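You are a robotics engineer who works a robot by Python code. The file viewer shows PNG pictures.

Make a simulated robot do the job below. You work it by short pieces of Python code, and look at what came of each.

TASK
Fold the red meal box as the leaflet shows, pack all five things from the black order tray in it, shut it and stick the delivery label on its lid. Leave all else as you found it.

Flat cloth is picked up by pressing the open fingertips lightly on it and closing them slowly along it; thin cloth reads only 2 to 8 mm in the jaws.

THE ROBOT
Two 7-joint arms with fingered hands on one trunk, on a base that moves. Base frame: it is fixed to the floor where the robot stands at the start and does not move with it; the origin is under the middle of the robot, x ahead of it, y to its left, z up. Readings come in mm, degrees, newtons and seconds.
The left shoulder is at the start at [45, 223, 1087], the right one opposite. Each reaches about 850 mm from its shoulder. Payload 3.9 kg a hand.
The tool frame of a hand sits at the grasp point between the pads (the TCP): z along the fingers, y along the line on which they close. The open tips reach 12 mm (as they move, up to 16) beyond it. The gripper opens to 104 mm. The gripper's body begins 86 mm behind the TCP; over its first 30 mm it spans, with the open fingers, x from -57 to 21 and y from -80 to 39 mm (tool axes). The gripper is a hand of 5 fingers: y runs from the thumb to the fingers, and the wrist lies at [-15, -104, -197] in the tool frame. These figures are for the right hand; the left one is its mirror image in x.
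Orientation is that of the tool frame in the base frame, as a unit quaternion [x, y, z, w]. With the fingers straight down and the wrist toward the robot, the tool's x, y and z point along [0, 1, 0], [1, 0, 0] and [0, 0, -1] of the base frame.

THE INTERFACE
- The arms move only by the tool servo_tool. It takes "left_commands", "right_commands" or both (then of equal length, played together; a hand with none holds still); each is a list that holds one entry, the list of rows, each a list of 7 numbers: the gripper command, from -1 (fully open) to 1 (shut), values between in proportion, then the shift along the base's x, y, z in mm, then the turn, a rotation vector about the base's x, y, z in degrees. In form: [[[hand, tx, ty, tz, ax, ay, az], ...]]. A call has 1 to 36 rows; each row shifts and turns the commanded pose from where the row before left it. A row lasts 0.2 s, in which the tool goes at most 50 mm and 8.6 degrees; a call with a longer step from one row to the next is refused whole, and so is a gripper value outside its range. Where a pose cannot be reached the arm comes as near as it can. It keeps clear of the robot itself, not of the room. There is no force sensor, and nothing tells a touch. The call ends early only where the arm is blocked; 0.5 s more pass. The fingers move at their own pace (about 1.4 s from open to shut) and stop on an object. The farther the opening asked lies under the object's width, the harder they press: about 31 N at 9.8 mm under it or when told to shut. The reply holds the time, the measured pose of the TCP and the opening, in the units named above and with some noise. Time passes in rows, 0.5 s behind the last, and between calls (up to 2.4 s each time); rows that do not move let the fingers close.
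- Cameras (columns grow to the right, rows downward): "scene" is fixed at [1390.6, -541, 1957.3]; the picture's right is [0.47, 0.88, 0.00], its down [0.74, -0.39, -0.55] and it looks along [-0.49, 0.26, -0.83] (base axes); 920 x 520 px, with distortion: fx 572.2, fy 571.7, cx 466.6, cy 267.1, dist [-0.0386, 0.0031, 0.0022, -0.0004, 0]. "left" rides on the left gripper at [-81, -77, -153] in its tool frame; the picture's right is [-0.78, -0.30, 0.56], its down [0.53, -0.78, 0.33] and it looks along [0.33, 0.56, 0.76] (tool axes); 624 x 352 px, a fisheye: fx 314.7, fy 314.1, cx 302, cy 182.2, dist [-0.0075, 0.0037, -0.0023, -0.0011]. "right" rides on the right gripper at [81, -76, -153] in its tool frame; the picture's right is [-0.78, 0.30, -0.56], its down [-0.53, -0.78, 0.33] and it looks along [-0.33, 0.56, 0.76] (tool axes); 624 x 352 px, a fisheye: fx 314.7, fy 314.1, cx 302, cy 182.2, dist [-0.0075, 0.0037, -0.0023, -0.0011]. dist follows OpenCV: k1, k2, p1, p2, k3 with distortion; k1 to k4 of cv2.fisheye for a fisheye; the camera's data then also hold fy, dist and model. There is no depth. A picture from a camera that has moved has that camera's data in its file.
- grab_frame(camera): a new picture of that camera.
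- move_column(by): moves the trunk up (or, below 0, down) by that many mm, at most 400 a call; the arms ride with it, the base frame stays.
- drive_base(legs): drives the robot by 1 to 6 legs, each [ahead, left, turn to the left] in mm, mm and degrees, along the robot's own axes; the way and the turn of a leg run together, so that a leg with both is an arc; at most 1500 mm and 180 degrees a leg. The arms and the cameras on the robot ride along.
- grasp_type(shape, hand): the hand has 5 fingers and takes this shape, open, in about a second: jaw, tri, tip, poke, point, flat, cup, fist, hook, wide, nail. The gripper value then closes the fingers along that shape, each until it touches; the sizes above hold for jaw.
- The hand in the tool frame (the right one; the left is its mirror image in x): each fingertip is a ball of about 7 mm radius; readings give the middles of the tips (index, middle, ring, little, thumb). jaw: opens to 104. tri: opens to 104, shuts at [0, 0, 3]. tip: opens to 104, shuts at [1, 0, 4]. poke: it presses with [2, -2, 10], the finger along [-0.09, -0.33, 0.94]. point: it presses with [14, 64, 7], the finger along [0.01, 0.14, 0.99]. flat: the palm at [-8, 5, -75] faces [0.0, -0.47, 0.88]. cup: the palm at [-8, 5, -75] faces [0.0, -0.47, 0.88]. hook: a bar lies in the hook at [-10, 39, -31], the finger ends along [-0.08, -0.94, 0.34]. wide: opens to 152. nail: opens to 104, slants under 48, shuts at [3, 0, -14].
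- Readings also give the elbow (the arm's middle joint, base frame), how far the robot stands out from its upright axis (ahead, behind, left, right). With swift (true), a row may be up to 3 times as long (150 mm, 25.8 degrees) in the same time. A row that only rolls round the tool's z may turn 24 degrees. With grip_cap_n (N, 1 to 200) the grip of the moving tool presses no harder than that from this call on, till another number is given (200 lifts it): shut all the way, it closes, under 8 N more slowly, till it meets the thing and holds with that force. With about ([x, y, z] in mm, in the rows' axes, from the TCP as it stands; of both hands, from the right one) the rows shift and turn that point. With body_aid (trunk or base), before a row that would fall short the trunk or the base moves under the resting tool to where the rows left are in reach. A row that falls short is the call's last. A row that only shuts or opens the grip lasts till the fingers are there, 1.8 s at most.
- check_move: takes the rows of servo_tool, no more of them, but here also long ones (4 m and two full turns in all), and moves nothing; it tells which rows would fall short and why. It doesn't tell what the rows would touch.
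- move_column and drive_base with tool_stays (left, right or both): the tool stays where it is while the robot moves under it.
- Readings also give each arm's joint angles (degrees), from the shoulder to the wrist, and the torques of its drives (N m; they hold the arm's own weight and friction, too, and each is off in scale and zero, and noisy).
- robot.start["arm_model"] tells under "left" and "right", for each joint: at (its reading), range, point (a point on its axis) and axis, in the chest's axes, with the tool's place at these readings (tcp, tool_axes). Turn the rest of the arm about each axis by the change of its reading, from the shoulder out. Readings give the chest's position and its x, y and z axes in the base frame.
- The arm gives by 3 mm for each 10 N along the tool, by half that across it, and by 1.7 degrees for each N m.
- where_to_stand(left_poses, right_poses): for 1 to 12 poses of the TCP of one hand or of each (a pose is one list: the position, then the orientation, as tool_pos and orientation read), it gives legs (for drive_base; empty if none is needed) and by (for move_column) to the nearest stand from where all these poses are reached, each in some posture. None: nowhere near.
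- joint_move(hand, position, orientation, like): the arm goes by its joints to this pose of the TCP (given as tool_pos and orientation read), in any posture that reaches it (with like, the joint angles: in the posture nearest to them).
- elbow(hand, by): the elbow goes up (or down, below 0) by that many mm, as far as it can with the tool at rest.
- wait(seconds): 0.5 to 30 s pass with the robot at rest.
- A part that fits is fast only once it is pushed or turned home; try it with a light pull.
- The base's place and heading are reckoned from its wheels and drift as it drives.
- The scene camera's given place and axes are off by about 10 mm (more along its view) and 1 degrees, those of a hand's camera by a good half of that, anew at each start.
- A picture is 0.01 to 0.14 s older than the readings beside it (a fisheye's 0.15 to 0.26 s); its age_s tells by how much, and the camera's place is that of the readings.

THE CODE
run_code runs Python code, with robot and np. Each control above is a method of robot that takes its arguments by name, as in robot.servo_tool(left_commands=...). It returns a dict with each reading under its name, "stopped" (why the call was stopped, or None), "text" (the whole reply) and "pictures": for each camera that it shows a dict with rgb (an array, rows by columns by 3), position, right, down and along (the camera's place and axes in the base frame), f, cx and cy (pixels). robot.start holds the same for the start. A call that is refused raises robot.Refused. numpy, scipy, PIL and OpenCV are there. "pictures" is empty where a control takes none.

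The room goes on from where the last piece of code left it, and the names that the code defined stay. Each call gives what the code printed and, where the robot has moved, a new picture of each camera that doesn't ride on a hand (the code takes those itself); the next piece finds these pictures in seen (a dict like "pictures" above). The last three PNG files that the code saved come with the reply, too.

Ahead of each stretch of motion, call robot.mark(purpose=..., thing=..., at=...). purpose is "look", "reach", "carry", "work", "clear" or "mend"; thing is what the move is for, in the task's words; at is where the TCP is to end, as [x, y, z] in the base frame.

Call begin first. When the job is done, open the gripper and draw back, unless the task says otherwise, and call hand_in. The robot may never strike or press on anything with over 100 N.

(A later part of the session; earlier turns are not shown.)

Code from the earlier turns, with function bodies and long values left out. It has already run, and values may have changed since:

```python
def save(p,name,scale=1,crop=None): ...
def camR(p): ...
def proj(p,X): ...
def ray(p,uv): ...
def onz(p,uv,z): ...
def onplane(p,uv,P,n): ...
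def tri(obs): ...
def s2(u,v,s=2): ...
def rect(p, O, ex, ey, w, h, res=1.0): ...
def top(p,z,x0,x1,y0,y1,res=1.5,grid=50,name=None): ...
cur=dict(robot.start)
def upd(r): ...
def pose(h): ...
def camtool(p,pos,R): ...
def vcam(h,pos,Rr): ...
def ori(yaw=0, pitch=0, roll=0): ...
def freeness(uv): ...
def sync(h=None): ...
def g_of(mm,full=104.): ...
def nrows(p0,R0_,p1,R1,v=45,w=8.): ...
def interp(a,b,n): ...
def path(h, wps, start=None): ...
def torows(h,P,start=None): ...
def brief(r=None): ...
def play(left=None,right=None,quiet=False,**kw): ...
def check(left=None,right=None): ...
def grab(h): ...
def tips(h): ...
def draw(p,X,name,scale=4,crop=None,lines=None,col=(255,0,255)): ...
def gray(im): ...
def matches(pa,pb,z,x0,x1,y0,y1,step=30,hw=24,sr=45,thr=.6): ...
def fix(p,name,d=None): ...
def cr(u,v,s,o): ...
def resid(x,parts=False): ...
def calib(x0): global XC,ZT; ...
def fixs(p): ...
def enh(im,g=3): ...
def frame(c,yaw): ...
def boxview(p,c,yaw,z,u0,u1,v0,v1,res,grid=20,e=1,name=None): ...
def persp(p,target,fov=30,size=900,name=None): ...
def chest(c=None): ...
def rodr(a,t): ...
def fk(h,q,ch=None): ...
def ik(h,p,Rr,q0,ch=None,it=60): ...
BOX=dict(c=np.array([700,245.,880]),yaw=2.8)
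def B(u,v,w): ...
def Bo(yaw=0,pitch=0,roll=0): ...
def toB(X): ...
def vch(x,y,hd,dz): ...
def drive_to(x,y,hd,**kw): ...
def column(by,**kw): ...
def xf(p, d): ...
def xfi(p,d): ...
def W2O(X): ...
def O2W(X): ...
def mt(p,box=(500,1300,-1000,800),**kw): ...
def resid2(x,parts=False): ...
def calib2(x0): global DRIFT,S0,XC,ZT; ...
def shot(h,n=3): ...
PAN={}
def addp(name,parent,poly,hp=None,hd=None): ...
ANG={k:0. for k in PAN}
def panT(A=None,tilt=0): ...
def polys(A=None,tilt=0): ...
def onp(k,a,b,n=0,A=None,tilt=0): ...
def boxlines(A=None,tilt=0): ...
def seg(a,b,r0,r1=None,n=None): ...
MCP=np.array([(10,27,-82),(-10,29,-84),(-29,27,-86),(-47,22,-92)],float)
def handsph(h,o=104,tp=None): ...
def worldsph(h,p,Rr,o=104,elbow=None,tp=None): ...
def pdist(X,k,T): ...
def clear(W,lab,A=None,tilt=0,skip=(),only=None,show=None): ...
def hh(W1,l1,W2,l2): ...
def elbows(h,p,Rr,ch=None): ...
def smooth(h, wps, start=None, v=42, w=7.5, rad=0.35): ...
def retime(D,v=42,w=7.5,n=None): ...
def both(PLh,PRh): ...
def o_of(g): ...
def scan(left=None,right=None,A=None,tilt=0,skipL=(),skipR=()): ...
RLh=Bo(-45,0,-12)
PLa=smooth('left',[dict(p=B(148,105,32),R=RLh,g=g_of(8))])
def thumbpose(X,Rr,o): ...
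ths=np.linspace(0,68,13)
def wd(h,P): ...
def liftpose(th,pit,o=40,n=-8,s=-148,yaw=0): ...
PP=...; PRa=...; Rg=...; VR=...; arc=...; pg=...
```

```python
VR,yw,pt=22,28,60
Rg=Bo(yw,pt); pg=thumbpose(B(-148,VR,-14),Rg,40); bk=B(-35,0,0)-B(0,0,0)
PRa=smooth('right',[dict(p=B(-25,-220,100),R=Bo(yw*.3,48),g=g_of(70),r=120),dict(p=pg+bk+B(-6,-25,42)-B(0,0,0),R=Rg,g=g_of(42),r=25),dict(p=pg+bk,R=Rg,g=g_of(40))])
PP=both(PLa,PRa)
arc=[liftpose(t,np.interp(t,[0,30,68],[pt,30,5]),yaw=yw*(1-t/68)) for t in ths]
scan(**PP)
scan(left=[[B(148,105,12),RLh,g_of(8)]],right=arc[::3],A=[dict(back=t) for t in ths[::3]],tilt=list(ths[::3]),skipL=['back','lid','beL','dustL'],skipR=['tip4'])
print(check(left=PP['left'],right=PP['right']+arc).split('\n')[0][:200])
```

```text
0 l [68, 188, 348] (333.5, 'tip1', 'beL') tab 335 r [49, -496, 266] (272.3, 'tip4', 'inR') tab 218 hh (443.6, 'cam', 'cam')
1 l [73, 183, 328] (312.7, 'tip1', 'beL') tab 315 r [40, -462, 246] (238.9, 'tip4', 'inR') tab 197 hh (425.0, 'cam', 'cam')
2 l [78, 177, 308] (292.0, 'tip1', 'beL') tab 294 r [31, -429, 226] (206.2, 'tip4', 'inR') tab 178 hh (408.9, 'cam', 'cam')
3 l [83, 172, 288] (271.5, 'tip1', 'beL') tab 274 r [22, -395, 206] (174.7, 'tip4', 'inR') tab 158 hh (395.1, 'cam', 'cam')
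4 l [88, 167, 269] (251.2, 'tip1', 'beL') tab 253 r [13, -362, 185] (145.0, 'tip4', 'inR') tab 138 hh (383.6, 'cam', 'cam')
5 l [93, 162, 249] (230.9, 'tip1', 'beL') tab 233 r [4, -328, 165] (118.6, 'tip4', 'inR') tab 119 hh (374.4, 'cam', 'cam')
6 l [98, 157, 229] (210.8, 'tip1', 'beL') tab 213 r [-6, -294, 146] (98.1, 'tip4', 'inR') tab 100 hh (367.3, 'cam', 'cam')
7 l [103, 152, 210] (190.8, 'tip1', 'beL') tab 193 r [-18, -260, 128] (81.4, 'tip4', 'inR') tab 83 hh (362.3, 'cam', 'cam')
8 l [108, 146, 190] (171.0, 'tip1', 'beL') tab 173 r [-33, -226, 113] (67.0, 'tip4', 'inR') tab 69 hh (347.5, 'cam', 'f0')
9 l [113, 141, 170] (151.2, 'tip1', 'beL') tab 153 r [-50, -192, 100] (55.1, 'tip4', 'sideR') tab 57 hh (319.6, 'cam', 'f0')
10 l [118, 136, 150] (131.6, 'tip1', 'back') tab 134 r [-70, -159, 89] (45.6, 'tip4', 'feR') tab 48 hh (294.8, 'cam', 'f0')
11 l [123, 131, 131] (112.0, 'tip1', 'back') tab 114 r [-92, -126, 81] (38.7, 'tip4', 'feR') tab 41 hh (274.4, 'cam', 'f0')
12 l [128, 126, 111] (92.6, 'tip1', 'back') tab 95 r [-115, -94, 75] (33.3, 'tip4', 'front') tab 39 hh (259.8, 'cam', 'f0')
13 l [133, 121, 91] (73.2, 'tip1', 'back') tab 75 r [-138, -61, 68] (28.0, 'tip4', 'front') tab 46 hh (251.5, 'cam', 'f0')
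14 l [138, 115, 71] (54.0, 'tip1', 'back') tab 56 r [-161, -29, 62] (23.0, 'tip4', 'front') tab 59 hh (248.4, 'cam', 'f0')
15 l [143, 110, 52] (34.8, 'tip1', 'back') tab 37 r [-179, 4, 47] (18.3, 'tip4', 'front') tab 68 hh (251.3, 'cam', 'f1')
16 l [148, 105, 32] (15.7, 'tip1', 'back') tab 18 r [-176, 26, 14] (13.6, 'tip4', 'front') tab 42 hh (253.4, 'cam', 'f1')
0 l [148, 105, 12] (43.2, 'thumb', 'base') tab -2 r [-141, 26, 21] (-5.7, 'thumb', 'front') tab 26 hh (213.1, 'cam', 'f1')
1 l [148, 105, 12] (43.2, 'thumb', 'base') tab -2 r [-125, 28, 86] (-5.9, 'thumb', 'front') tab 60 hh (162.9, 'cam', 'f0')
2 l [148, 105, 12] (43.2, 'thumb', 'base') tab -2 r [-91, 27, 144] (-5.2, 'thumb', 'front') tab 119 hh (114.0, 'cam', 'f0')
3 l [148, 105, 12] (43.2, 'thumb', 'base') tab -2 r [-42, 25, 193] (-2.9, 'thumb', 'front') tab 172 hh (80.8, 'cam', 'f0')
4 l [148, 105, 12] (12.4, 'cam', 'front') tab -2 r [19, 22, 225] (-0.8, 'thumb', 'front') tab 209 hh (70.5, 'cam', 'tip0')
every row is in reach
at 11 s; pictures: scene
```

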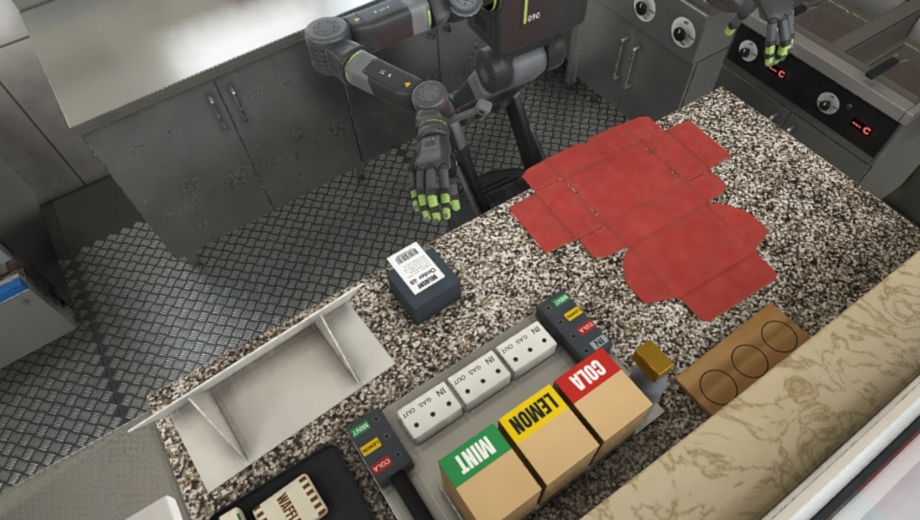

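```python
PLa=smooth('left',[dict(p=B(138,103,30),R=RLh,g=g_of(8))])
PP=both(PLa,PRa)
robot.mark(purpose='reach',thing='red meal box: hold the back wall, thumb to the front wall',at=PP['right'][-1][0].tolist())
r=play(**PP)
def state():
    for h in('left','right'): print(h,'tcpB',toB(pose(h)[0]),'elbowB',toB(cur[h+'_elbow']),'tipsB',toB(tips(h)).round(1).tolist(),'tau',cur[h+'_joint torques'])
def look(A=None,tilt=0,ov=True,crop=(440,40,820,340),n=2):
    global VL,VR_,VS
    VL=shot('left',n); VR_=shot('right',n); VS=shot('scene',n); ln=boxlines(A,tilt) if ov else None
    draw(VL,None,'l.png',2,lines=ln); draw(VR_,None,'r.png',2,lines=ln); draw(VS,None,'s.png',3.2,crop,lines=ln)
state(); print(cur['left_fingertips'],cur['right_fingertips']); look()
```

```text
left [835.4 354.4 908.4] err [ 2.   2.  -0.6] ang [-0.2 -0.   0. ] open 8.2 jaw q [58.7, 20.5, -47.2, 60.6, 72.1, -66.4, -18.6]
right [522.1 260.1 894.2] err [-1.8  0.7  1.6] ang [ 0.  -0.  -0.1] open 39.2 jaw q [6.8, 35.9, -81.5, 119.5, -91.3, -55.3, 101.4]
t 15.2 base [243.5, 230.7, 2.7] trunk [-339.0, 53.0] chest [214.5, 229.4, 1224.5]
left tcpB [140.1 104.9  29.4] elbowB [-173.7  334.4  189.2] tipsB [[143.1, 93.0, 26.6], [155.1, 103.9, 23.6], [166.8, 115.8, 23.6], [182.1, 126.5, 33.1], [131.6, 112.9, 26.4]] tau [12.81, -0.44, 7.44, 4.81, 0.71, 0.53, -0.04]
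right tcpB [-177.6   26.6   15.2] elbowB [-415.3 -389.    71.9] tipsB [[-165.6, 40.7, 37.0], [-157.7, 24.7, 36.3], [-153.0, 9.4, 39.8], [-153.1, -8.9, 47.2], [-187.8, 21.4, -10.5]] tau [1.02, 0.76, 1.89, 6.2, -1.04, -0.35, -0.1]
[[-5.6, 10.5, 4.1], [10.9, 11.3, 3.7], [27.2, 11.2, 0.2], [43.2, 14.5, -13.0], [0.3, -11.7, 3.0]] [[6.9, 27.4, 4.0], [-10.9, 26.6, 3.9], [-26.7, 28.1, -0.4], [-42.8, 30.2, -11.6], [0.2, -28.0, 2.9]]
at 15 s; pictures: scene, l.png, r.png, s.png
```

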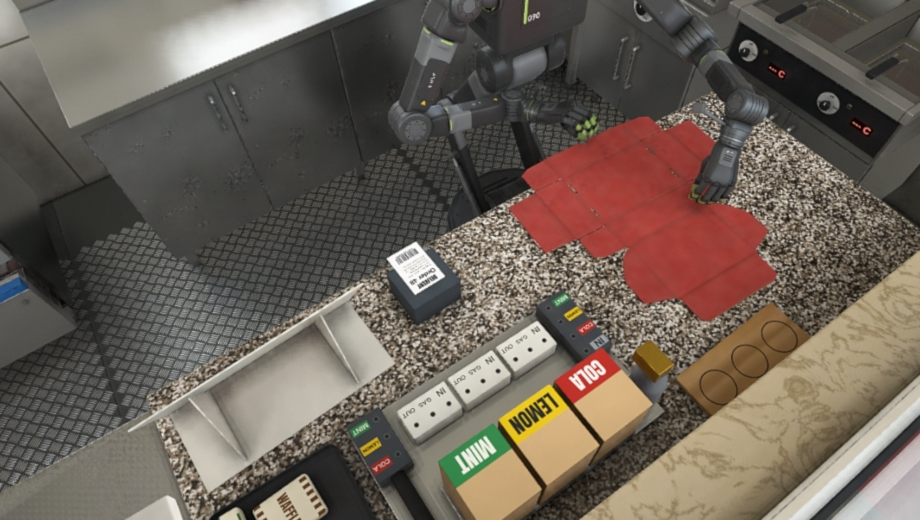

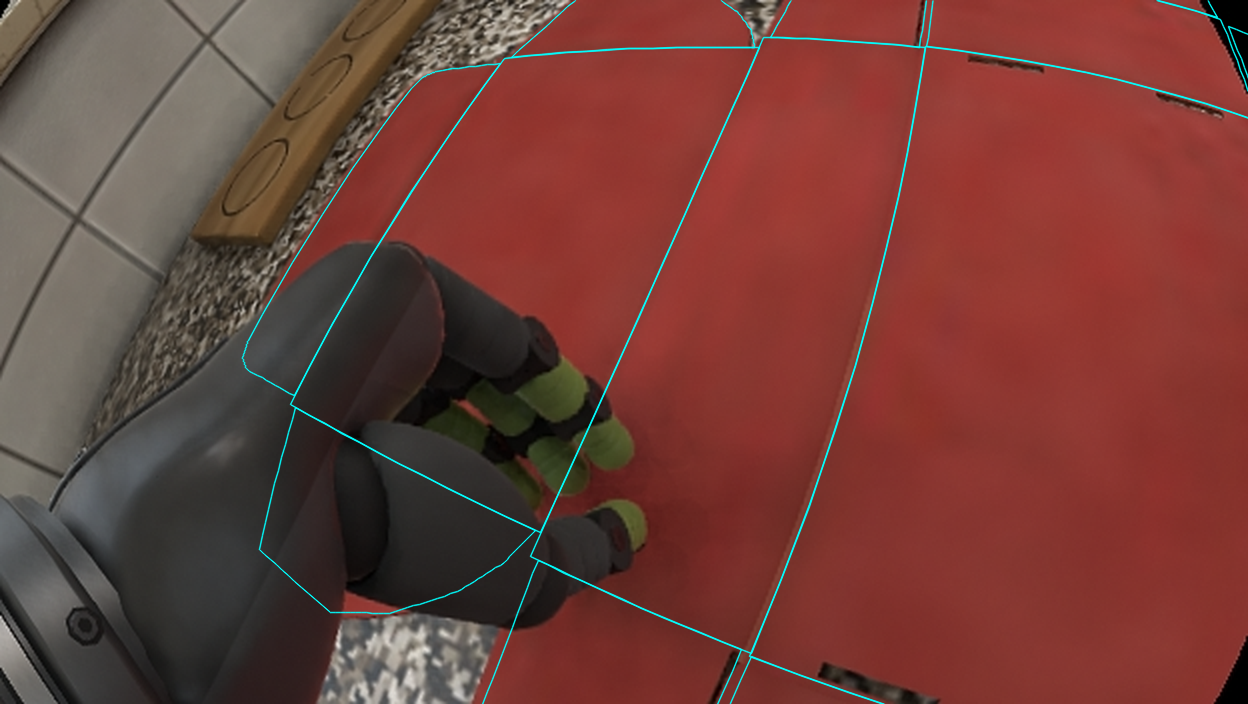

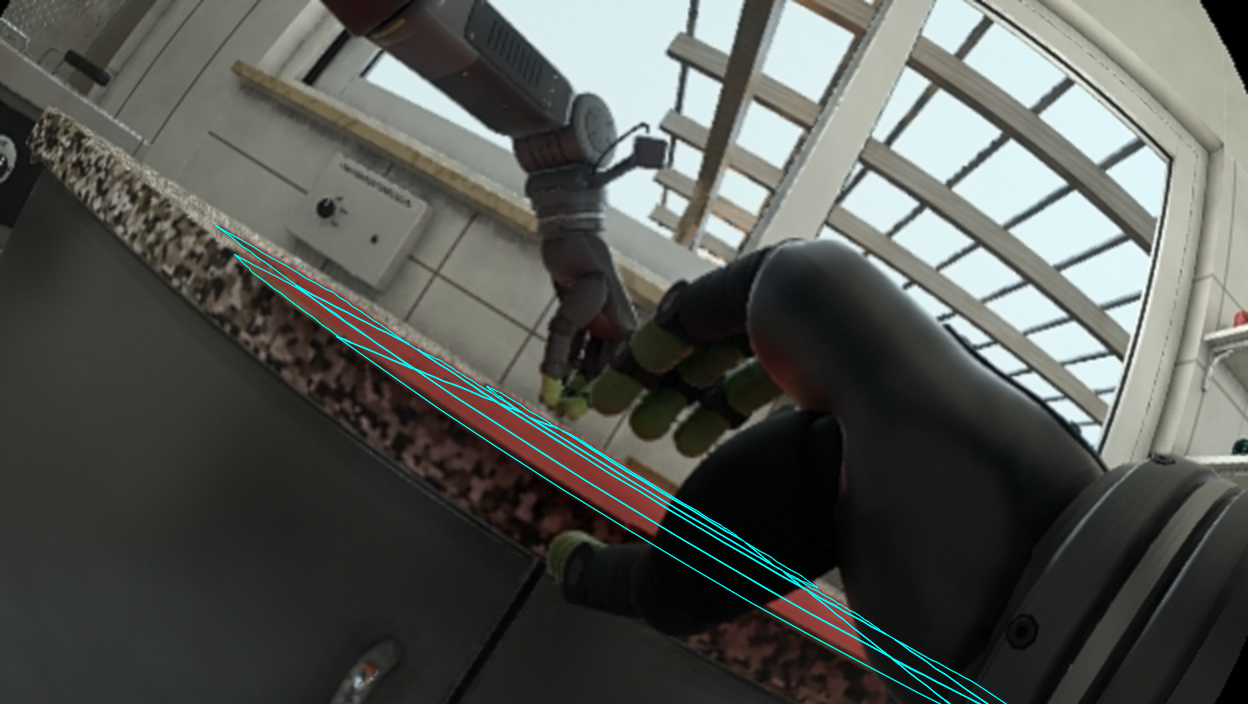

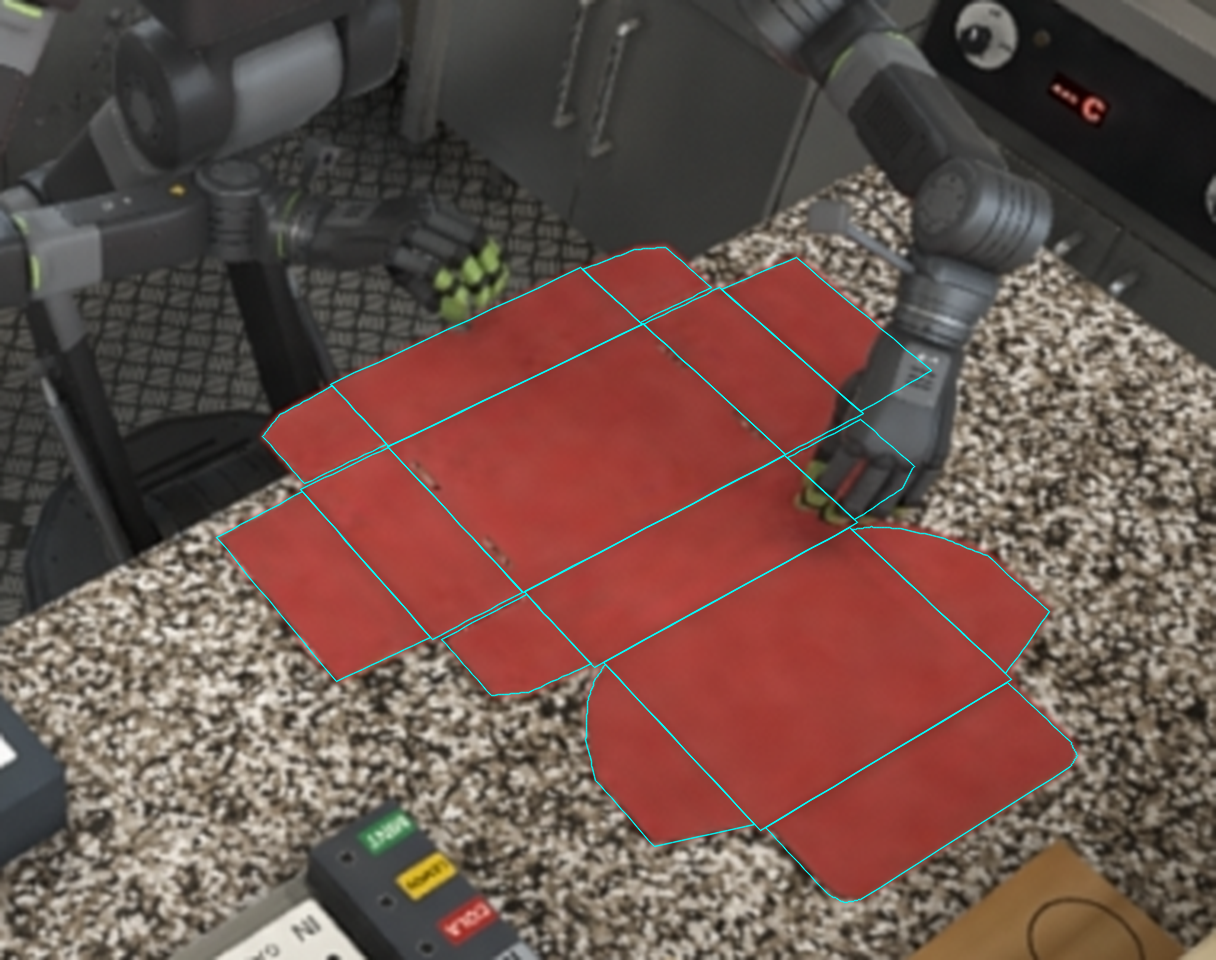

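```python
def handsph(h,o=104,tp=None):
    t=o/104
    if tp is None:
        tp=np.array([[6,7,4],[-11,7,4],[-27,8,0],[-42,10,-12],[0,-8,3]])*(1-t)+np.array([[6,59,3],[-11,59,4],[-28,60,0],[-43,57,-19],[0,-60,2]])*t
    S_=[];lab=[]
    def add(x,l): S_.append(x); lab.extend([l]*len(x))
    for i in range(4):
        d=tp[i]-MCP[i]; Ln=np.linalg.norm(d); Lt=[102,105,102,90][i]; hgt=np.sqrt(max((Lt/2)**2-(Ln/2)**2,4))*.8
        nrm=np.array([0,d[2],-d[1]])/np.hypot(d[1],d[2]); pip=MCP[i]+d*.5+nrm*hgt
        add(np.r_[tp[i],7][None],'tip%d'%i); add(seg(tp[i],pip,7.5,9)[1:],'f%d'%i); add(seg(pip,MCP[i],9,10),'f%d'%i); add(seg(MCP[i],[MCP[i][0]*.5-6,-45,-125],12,17),'palm')
    tm=np.array([2,-62*t-40*(1-t),-52.]); add(np.r_[tp[4],7][None],'tip4'); add(seg(tp[4],tm,7.5,11)[1:],'thumb'); add(seg(tm,[0,-54,-106],13,20),'thumb')
    add(seg([-15,-55,-135],[-15,-104,-197],29,42),'wrist'); add(np.array([[85,-82,-162,19.]]),'cam'); add(seg([70,-82,-165],[10,-75,-160],8),'cam')
    S_=np.concatenate(S_)
    if h=='left': S_[:,0]*=-1
    return S_,np.array(lab)
def worldsph(h,p,Rr,o=104,elbow=None,tp=None):
    S_,lab=handsph(h,o,tp); W=np.c_[Rr.apply(S_[:,:3])+p,S_[:,3]]
    if elbow is not None:
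        f=seg(Rr.apply([-15 if h=='right' else 15,-104,-197])+p,elbow,38,48); W=np.r_[W,f]; lab=np.r_[lab,['fore']*len(f)]
    return W,lab
def thumbpose(X,Rr,o): return np.array(X)-Rr.apply([0,-8-o/2,3])
res=[]
for yaw in(-65,-55,-45,-35):
  for pit in(-16,-8,0,8):
    for roll in(4,-4,-12):
        Rr=Bo(yaw,pit,roll); p=B(143,103,10); f,d=elbows('left',p,Rr)
        if f is None or d>612: continue
        o=[]
        for sw in(-30,0,30):
            W,lab=worldsph('left',p,Rr,8,f(sw)); th=50
            while clear(W,lab,dict(back=th),th,only=['base','front','feL','sideL','inL'])[0]>4: th+=2
            o.append(th-2)
        res.append((o,yaw,pit,roll,round(d),toB(f(-30))[2].round(),toB(f(0))[2].round()))
res.sort(key=lambda t:-t[0][0])
for t in res[:8]: print(t)
res.sort(key=lambda t:-t[0][1])
for t in res[:8]: print(t)
```

```text
([68, 72, 72], -55, 0, -12, 596, np.float64(219.0), np.float64(269.0))
([68, 70, 70], -45, 0, -12, 576, np.float64(207.0), np.float64(269.0))
([64, 68, 68], -65, 0, -4, 591, np.float64(218.0), np.float64(272.0))
([62, 70, 70], -65, 8, -12, 606, np.float64(218.0), np.float64(261.0))
([62, 66, 66], -55, 0, -4, 573, np.float64(208.0), np.float64(272.0))
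([62, 66, 68], -35, 0, -12, 558, np.float64(198.0), np.float64(269.0))
([60, 62, 62], -65, 8, -4, 583, np.float64(205.0), np.float64(264.0))
([60, 60, 60], -55, 8, -4, 561, np.float64(194.0), np.float64(263.0))
([68, 72, 72], -55, 0, -12, 596, np.float64(219.0), np.float64(269.0))
([68, 70, 70], -45, 0, -12, 576, np.float64(207.0), np.float64(269.0))
([62, 70, 70], -65, 8, -12, 606, np.float64(218.0), np.float64(261.0))
([64, 68, 68], -65, 0, -4, 591, np.float64(218.0), np.float64(272.0))
([58, 68, 70], -45, -8, -12, 595, np.float64(225.0), np.float64(276.0))
([62, 66, 66], -55, 0, -4, 573, np.float64(208.0), np.float64(272.0))
([62, 66, 68], -35, 0, -12, 558, np.float64(198.0), np.float64(269.0))
([58, 66, 66], -55, 8, -12, 582, np.float64(202.0), np.float64(261.0))
at 15 s; pictures: none, as the robot has not moved
```

```python
pg=thumbpose(B(-148,VR,-12),Rg,40)
PLb=path('left',[dict(p=B(137,101,17)),dict(p=B(137,101,11.3),n=2)])
PRb=path('right',[dict(p=pg,n=3)])
ths=np.linspace(0,66,13); arc=[liftpose(t,np.interp(t,[0,30,68],[pt,30,5]),yaw=yw*(1-t/68)) for t in ths]
PRb+=retime([PRb[-1]]+arc,v=24,w=6)
print(len(PRb),check(left=PLb,right=PRb).split('\n')[0])
robot.mark(purpose='work',thing='red meal box: fold the back wall crease',at=PRb[-1][0].tolist())
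r=play(left=PLb,right=PRb); state(); look(dict(back=66),66)
```

```text
15 every row is in reach
left [834.6 351.4 897.6] err [2.1 1.1 7.3] ang [-0.2 -0.4 -0. ] open 6.9 jaw q [57.8, 20.0, -47.5, 59.9, 71.7, -65.0, -19.3]
right [ 710.8  267.5 1097.3] err [-0.2  2.   0.3] ang [-0.1 -0.1  0.1] open 39.8 jaw q [78.9, 13.6, -66.3, 108.4, 39.2, -106.9, 73.8]
t 20.0 base [243.6, 230.8, 2.7] trunk [-339.0, 53.0] chest [216.4, 231.0, 1223.5]
left tcpB [139.1 102.   18.6] elbowB [-175.6  336.6  190.1] tipsB [[142.1, 90.0, 15.9], [153.3, 102.5, 11.9], [166.8, 112.7, 13.3], [181.2, 123.5, 22.6], [130.7, 110.0, 15.6]] tau [7.79, -0.63, 2.97, 1.3, -0.33, -0.3, -0.14]
right tcpB [ 11.3  24.4 218.3] elbowB [-127.7 -270.7  286.6] tipsB [[38.8, 31.8, 217.4], [38.3, 14.0, 217.5], [39.6, -1.8, 221.9], [40.7, -17.9, 233.3], [-16.2, 24.2, 212.3]] tau [14.27, -1.63, 6.43, 0.45, -1.12, 0.42, -0.03]
at 20 s; pictures: scene, l.png, r.png, s.png
```

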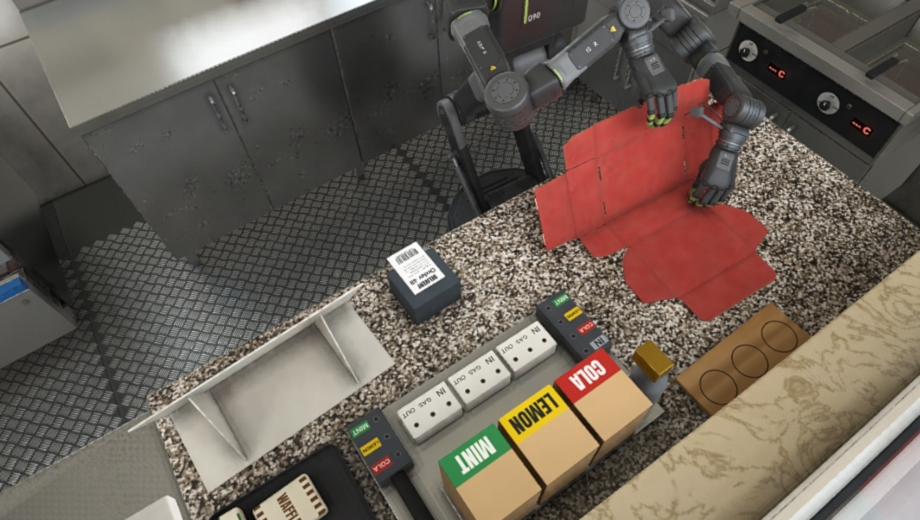

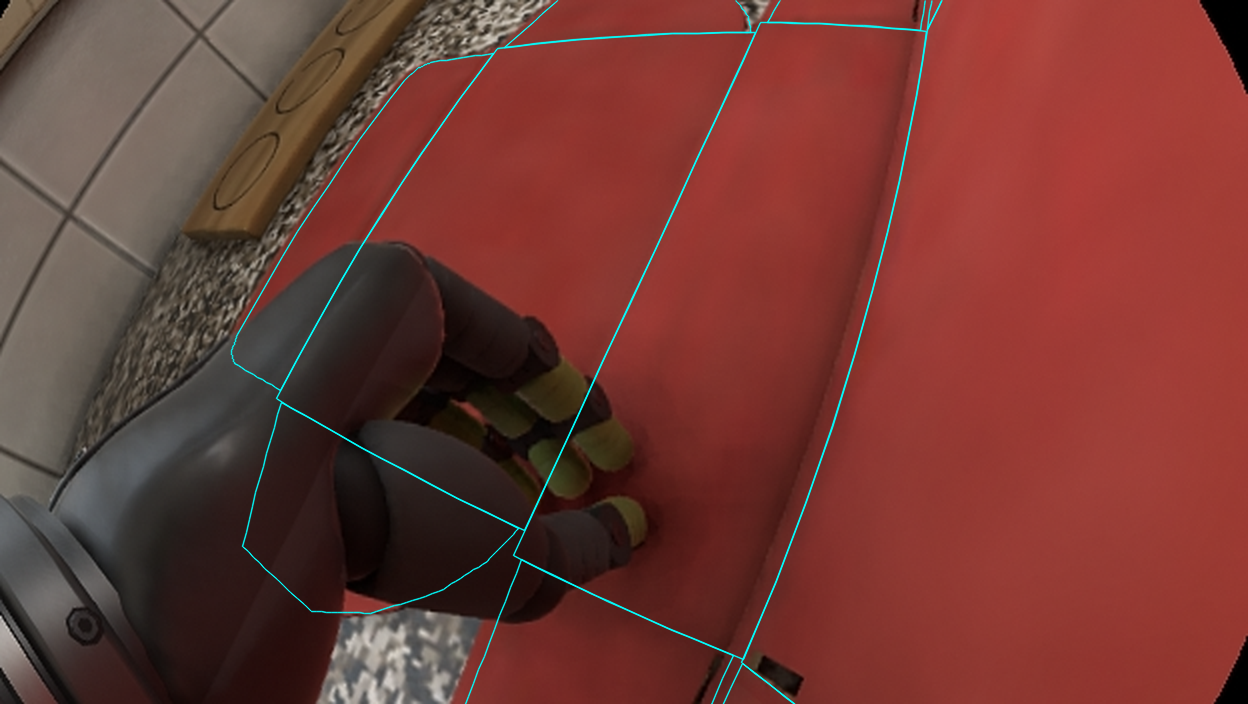

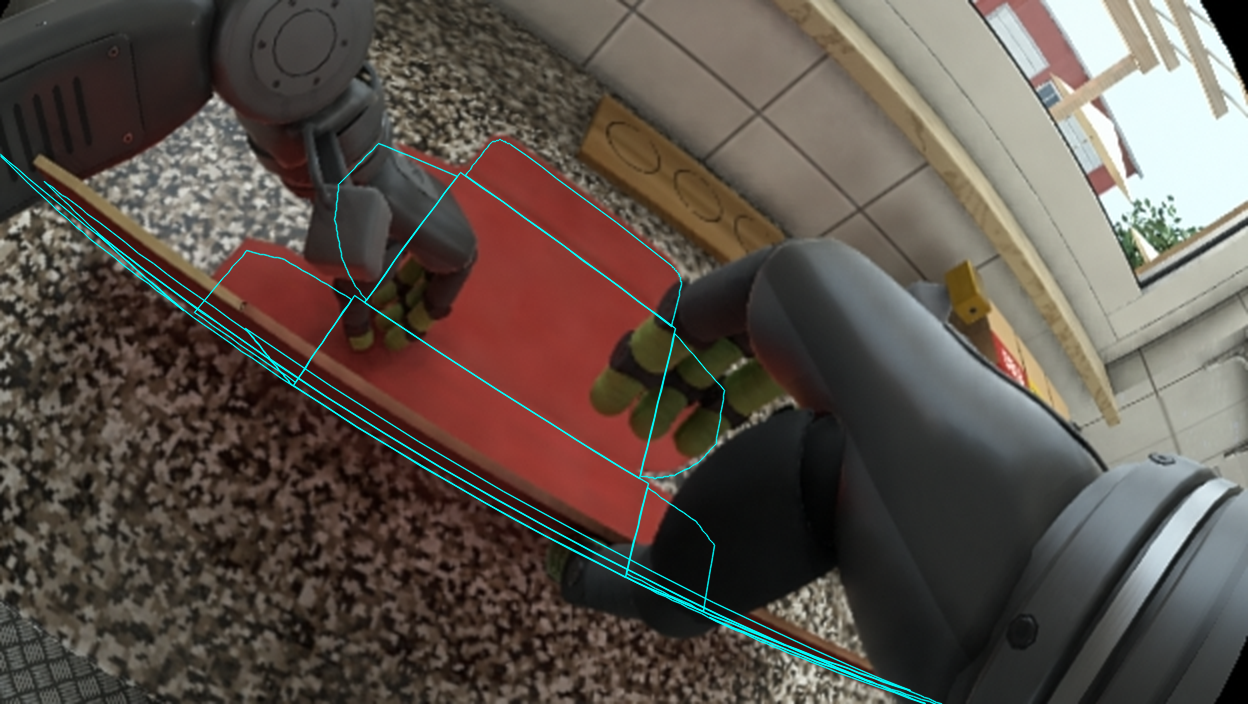

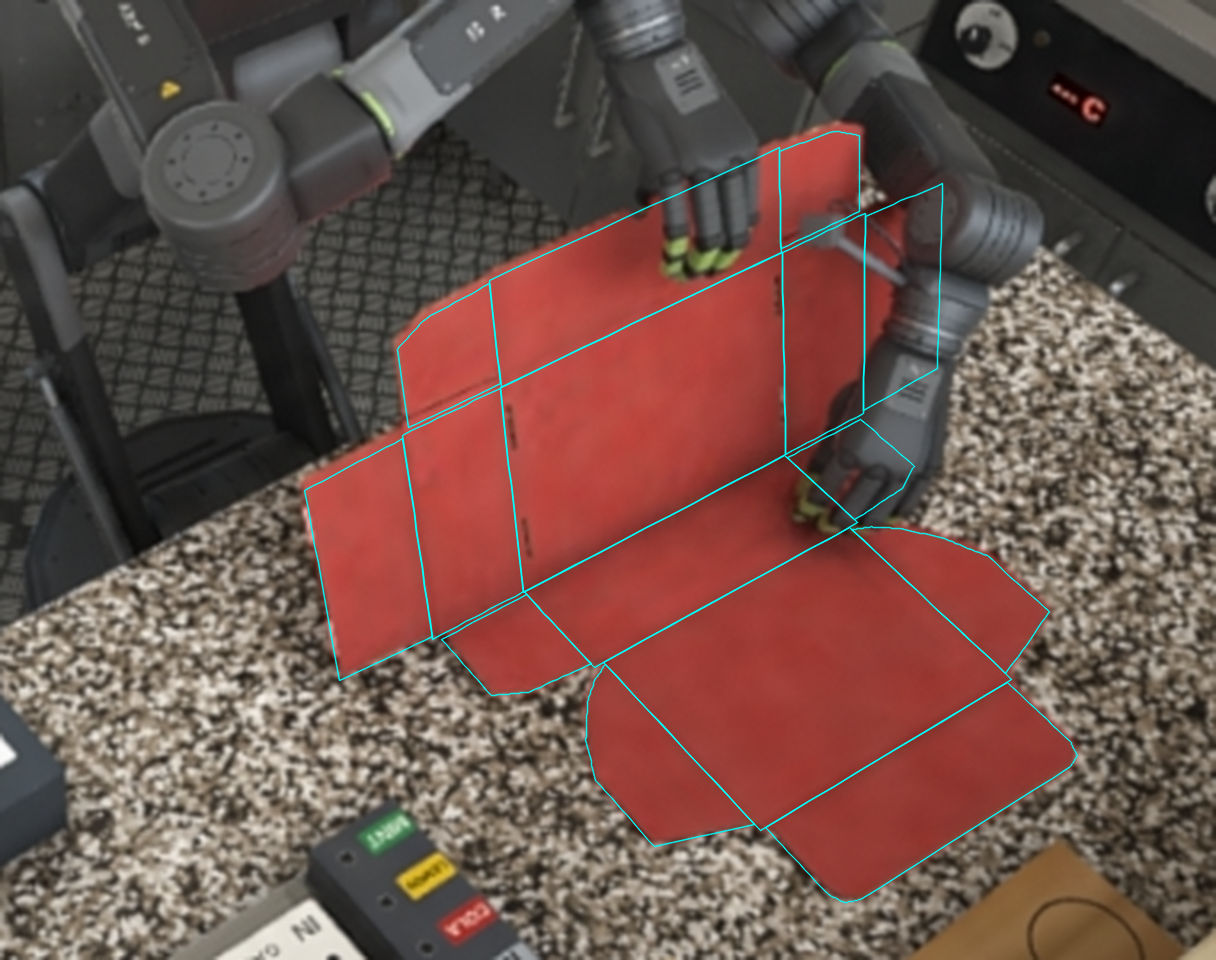

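```python
BOX['c'][2]=880.2
def panT(A=None,tilt=0):
    A={**ANG,**(A or {})}; C,U,V=frame(BOX['c'],BOX['yaw']); M=np.array([U,V,[0,0,1]]).T
    r=rodr(np.array([0,1.,0]),np.radians(tilt)); hp=np.array([86.5,0,0])
    T={'base':(M@r,C+[0,0,1.5]+M@(hp-r@hp))}
    for k,p in PAN.items():
        if p['parent'] is None: continue
        Rm,t=T[p['parent']]; r=rodr(p['hd'],np.radians(A[k])); T[k]=(Rm@r,t+Rm@(p['hp']-r@p['hp']))
    return T
P=[liftpose(t,np.interp(t,[0,30,68],[pt,30,5]),o=o,yaw=yw*(1-t/68)) for t,o in zip(np.linspace(66,47,6)[1:],np.linspace(40,104,6)[1:])]
print(wd('right',P),check(right=P).split('\n')[0])
r=play(right=P); state(); look(dict(back=50),50)
```

```text
[386, 371, 357, 344, 332] every row is in reach
left [835.4 351.7 895.4] err [2.9 1.4 5.1] ang [-0.2 -0.5  0.2] open 7.6 jaw q [57.7, 20.1, -47.4, 60.0, 71.7, -64.8, -19.4]
right [ 675.4  273.9 1071.2] err [0.2 2.2 1.3] ang [-0.2 -0.3  0.3] open 101.7 jaw q [74.1, 18.0, -74.6, 123.8, 24.2, -102.4, 77.5]
t 21.4 base [243.5, 230.7, 2.7] trunk [-339.0, 53.0] chest [216.0, 230.8, 1223.6]
left tcpB [140.  102.2  15.2] elbowB [-178.7  333.3  185.7] tipsB [[143.0, 90.3, 12.4], [154.2, 101.6, 8.7], [167.6, 113.1, 9.9], [181.9, 123.9, 19.2], [131.5, 110.2, 12.1]] tau [8.71, 0.28, 3.22, 2.6, -0.31, -0.22, 0.0]
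right tcpB [-23.8  32.6 191. ] elbowB [-141.6 -294.1  257.8] tipsB [[28.8, 47.5, 205.9], [33.7, 30.5, 206.8], [32.8, 14.0, 209.2], [27.2, -2.0, 225.0], [-86.9, 22.4, 170.7]] tau [12.34, -2.63, 5.87, -0.23, -1.09, 0.11, -0.08]
at 22 s; pictures: scene, l.png, r.png, s.png
```

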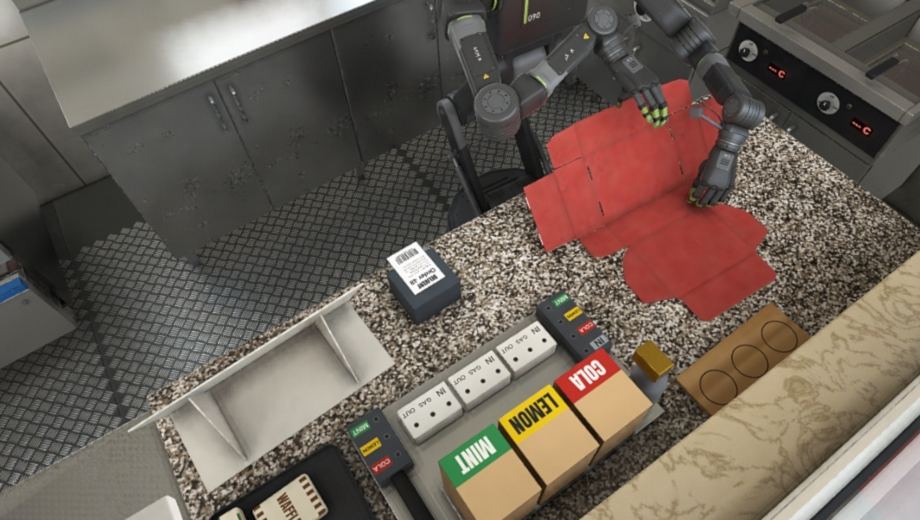

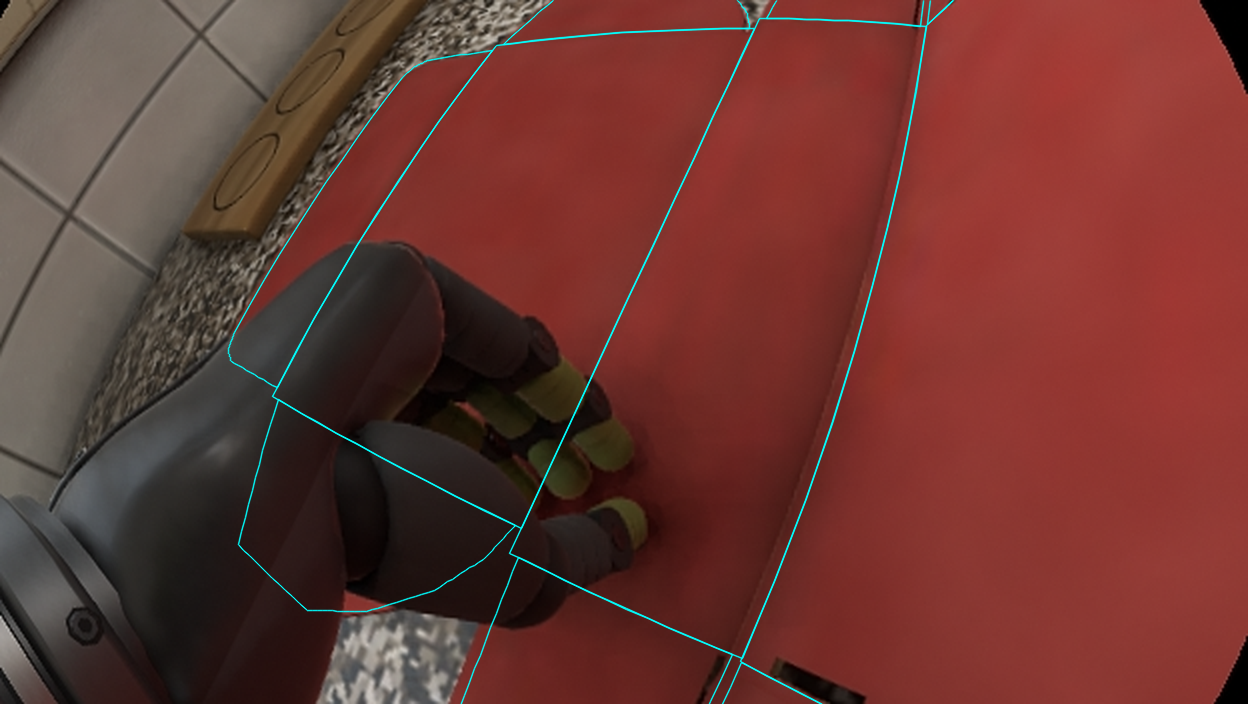

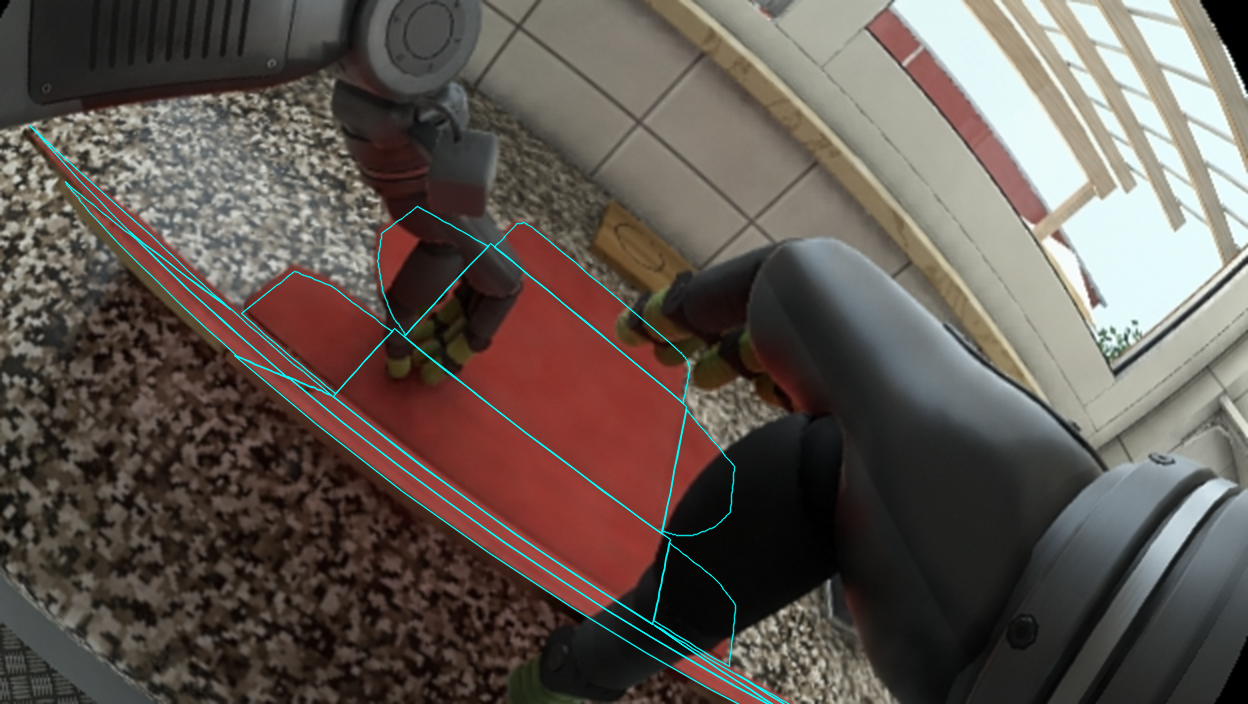

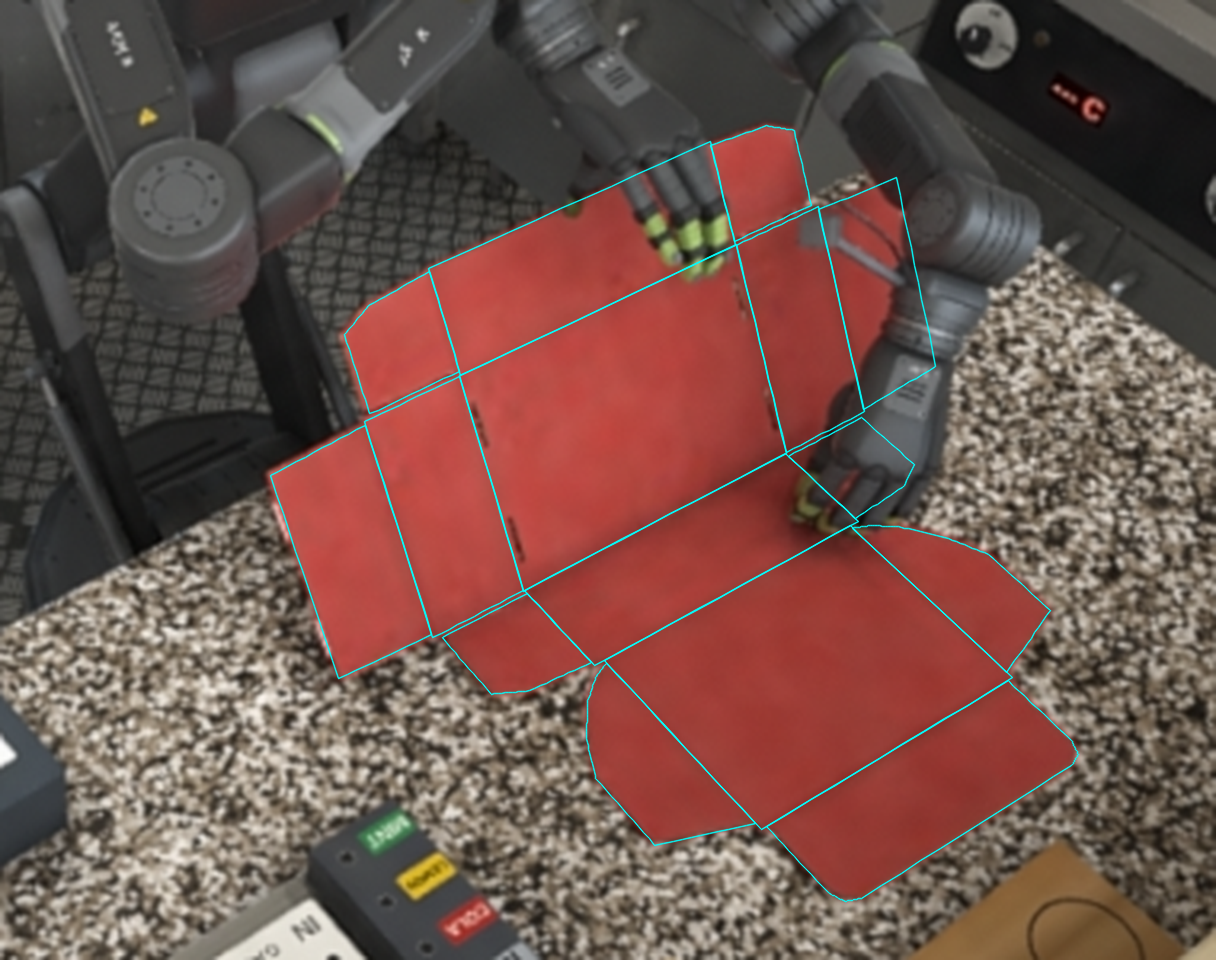

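```python
P=[liftpose(t,np.interp(t,[0,30,68],[pt,30,5]),o=104,yaw=yw*(1-t/68)) for t in np.linspace(47,26,5)[1:]]
print(wd('right',P),check(right=P).split('\n')[0])
r=play(right=P); state(); look(dict(back=30),30)
```

```text
[312, 294, 281, 273] every row is in reach
left [835.1 351.8 895.5] err [2.6 1.5 5.2] ang [-0.2 -0.5  0.2] open 7.7 jaw q [57.6, 20.1, -47.4, 60.0, 71.7, -64.8, -19.3]
right [ 619.2  276.7 1013.4] err [2.  2.1 0.1] ang [ 0.  -0.2 -0. ] open 95.2 jaw q [66.2, 22.7, -94.8, 136.0, -7.8, -97.2, 85.6]
t 23.0 base [243.6, 230.7, 2.7] trunk [-339.0, 53.0] chest [215.2, 230.1, 1223.8]
left tcpB [139.7 102.3  15.3] elbowB [-178.7  333.3  185.7] tipsB [[142.7, 90.4, 12.5], [153.9, 101.7, 8.8], [167.3, 113.2, 10.0], [181.6, 124.0, 19.3], [131.2, 110.3, 12.2]] tau [9.14, -0.18, 3.16, 2.29, -0.33, -0.2, -0.04]
right tcpB [-79.8  38.3 133.2] elbowB [-164.2 -316.6  212.4] tipsB [[-34.7, 59.2, 164.1], [-27.8, 43.2, 162.9], [-23.5, 27.1, 166.5], [-32.3, 7.9, 181.1], [-123.9, 28.5, 99.4]] tau [10.24, -2.21, 4.91, 2.71, -1.22, -0.17, -0.13]
at 23 s; pictures: scene, l.png, r.png, s.png
```

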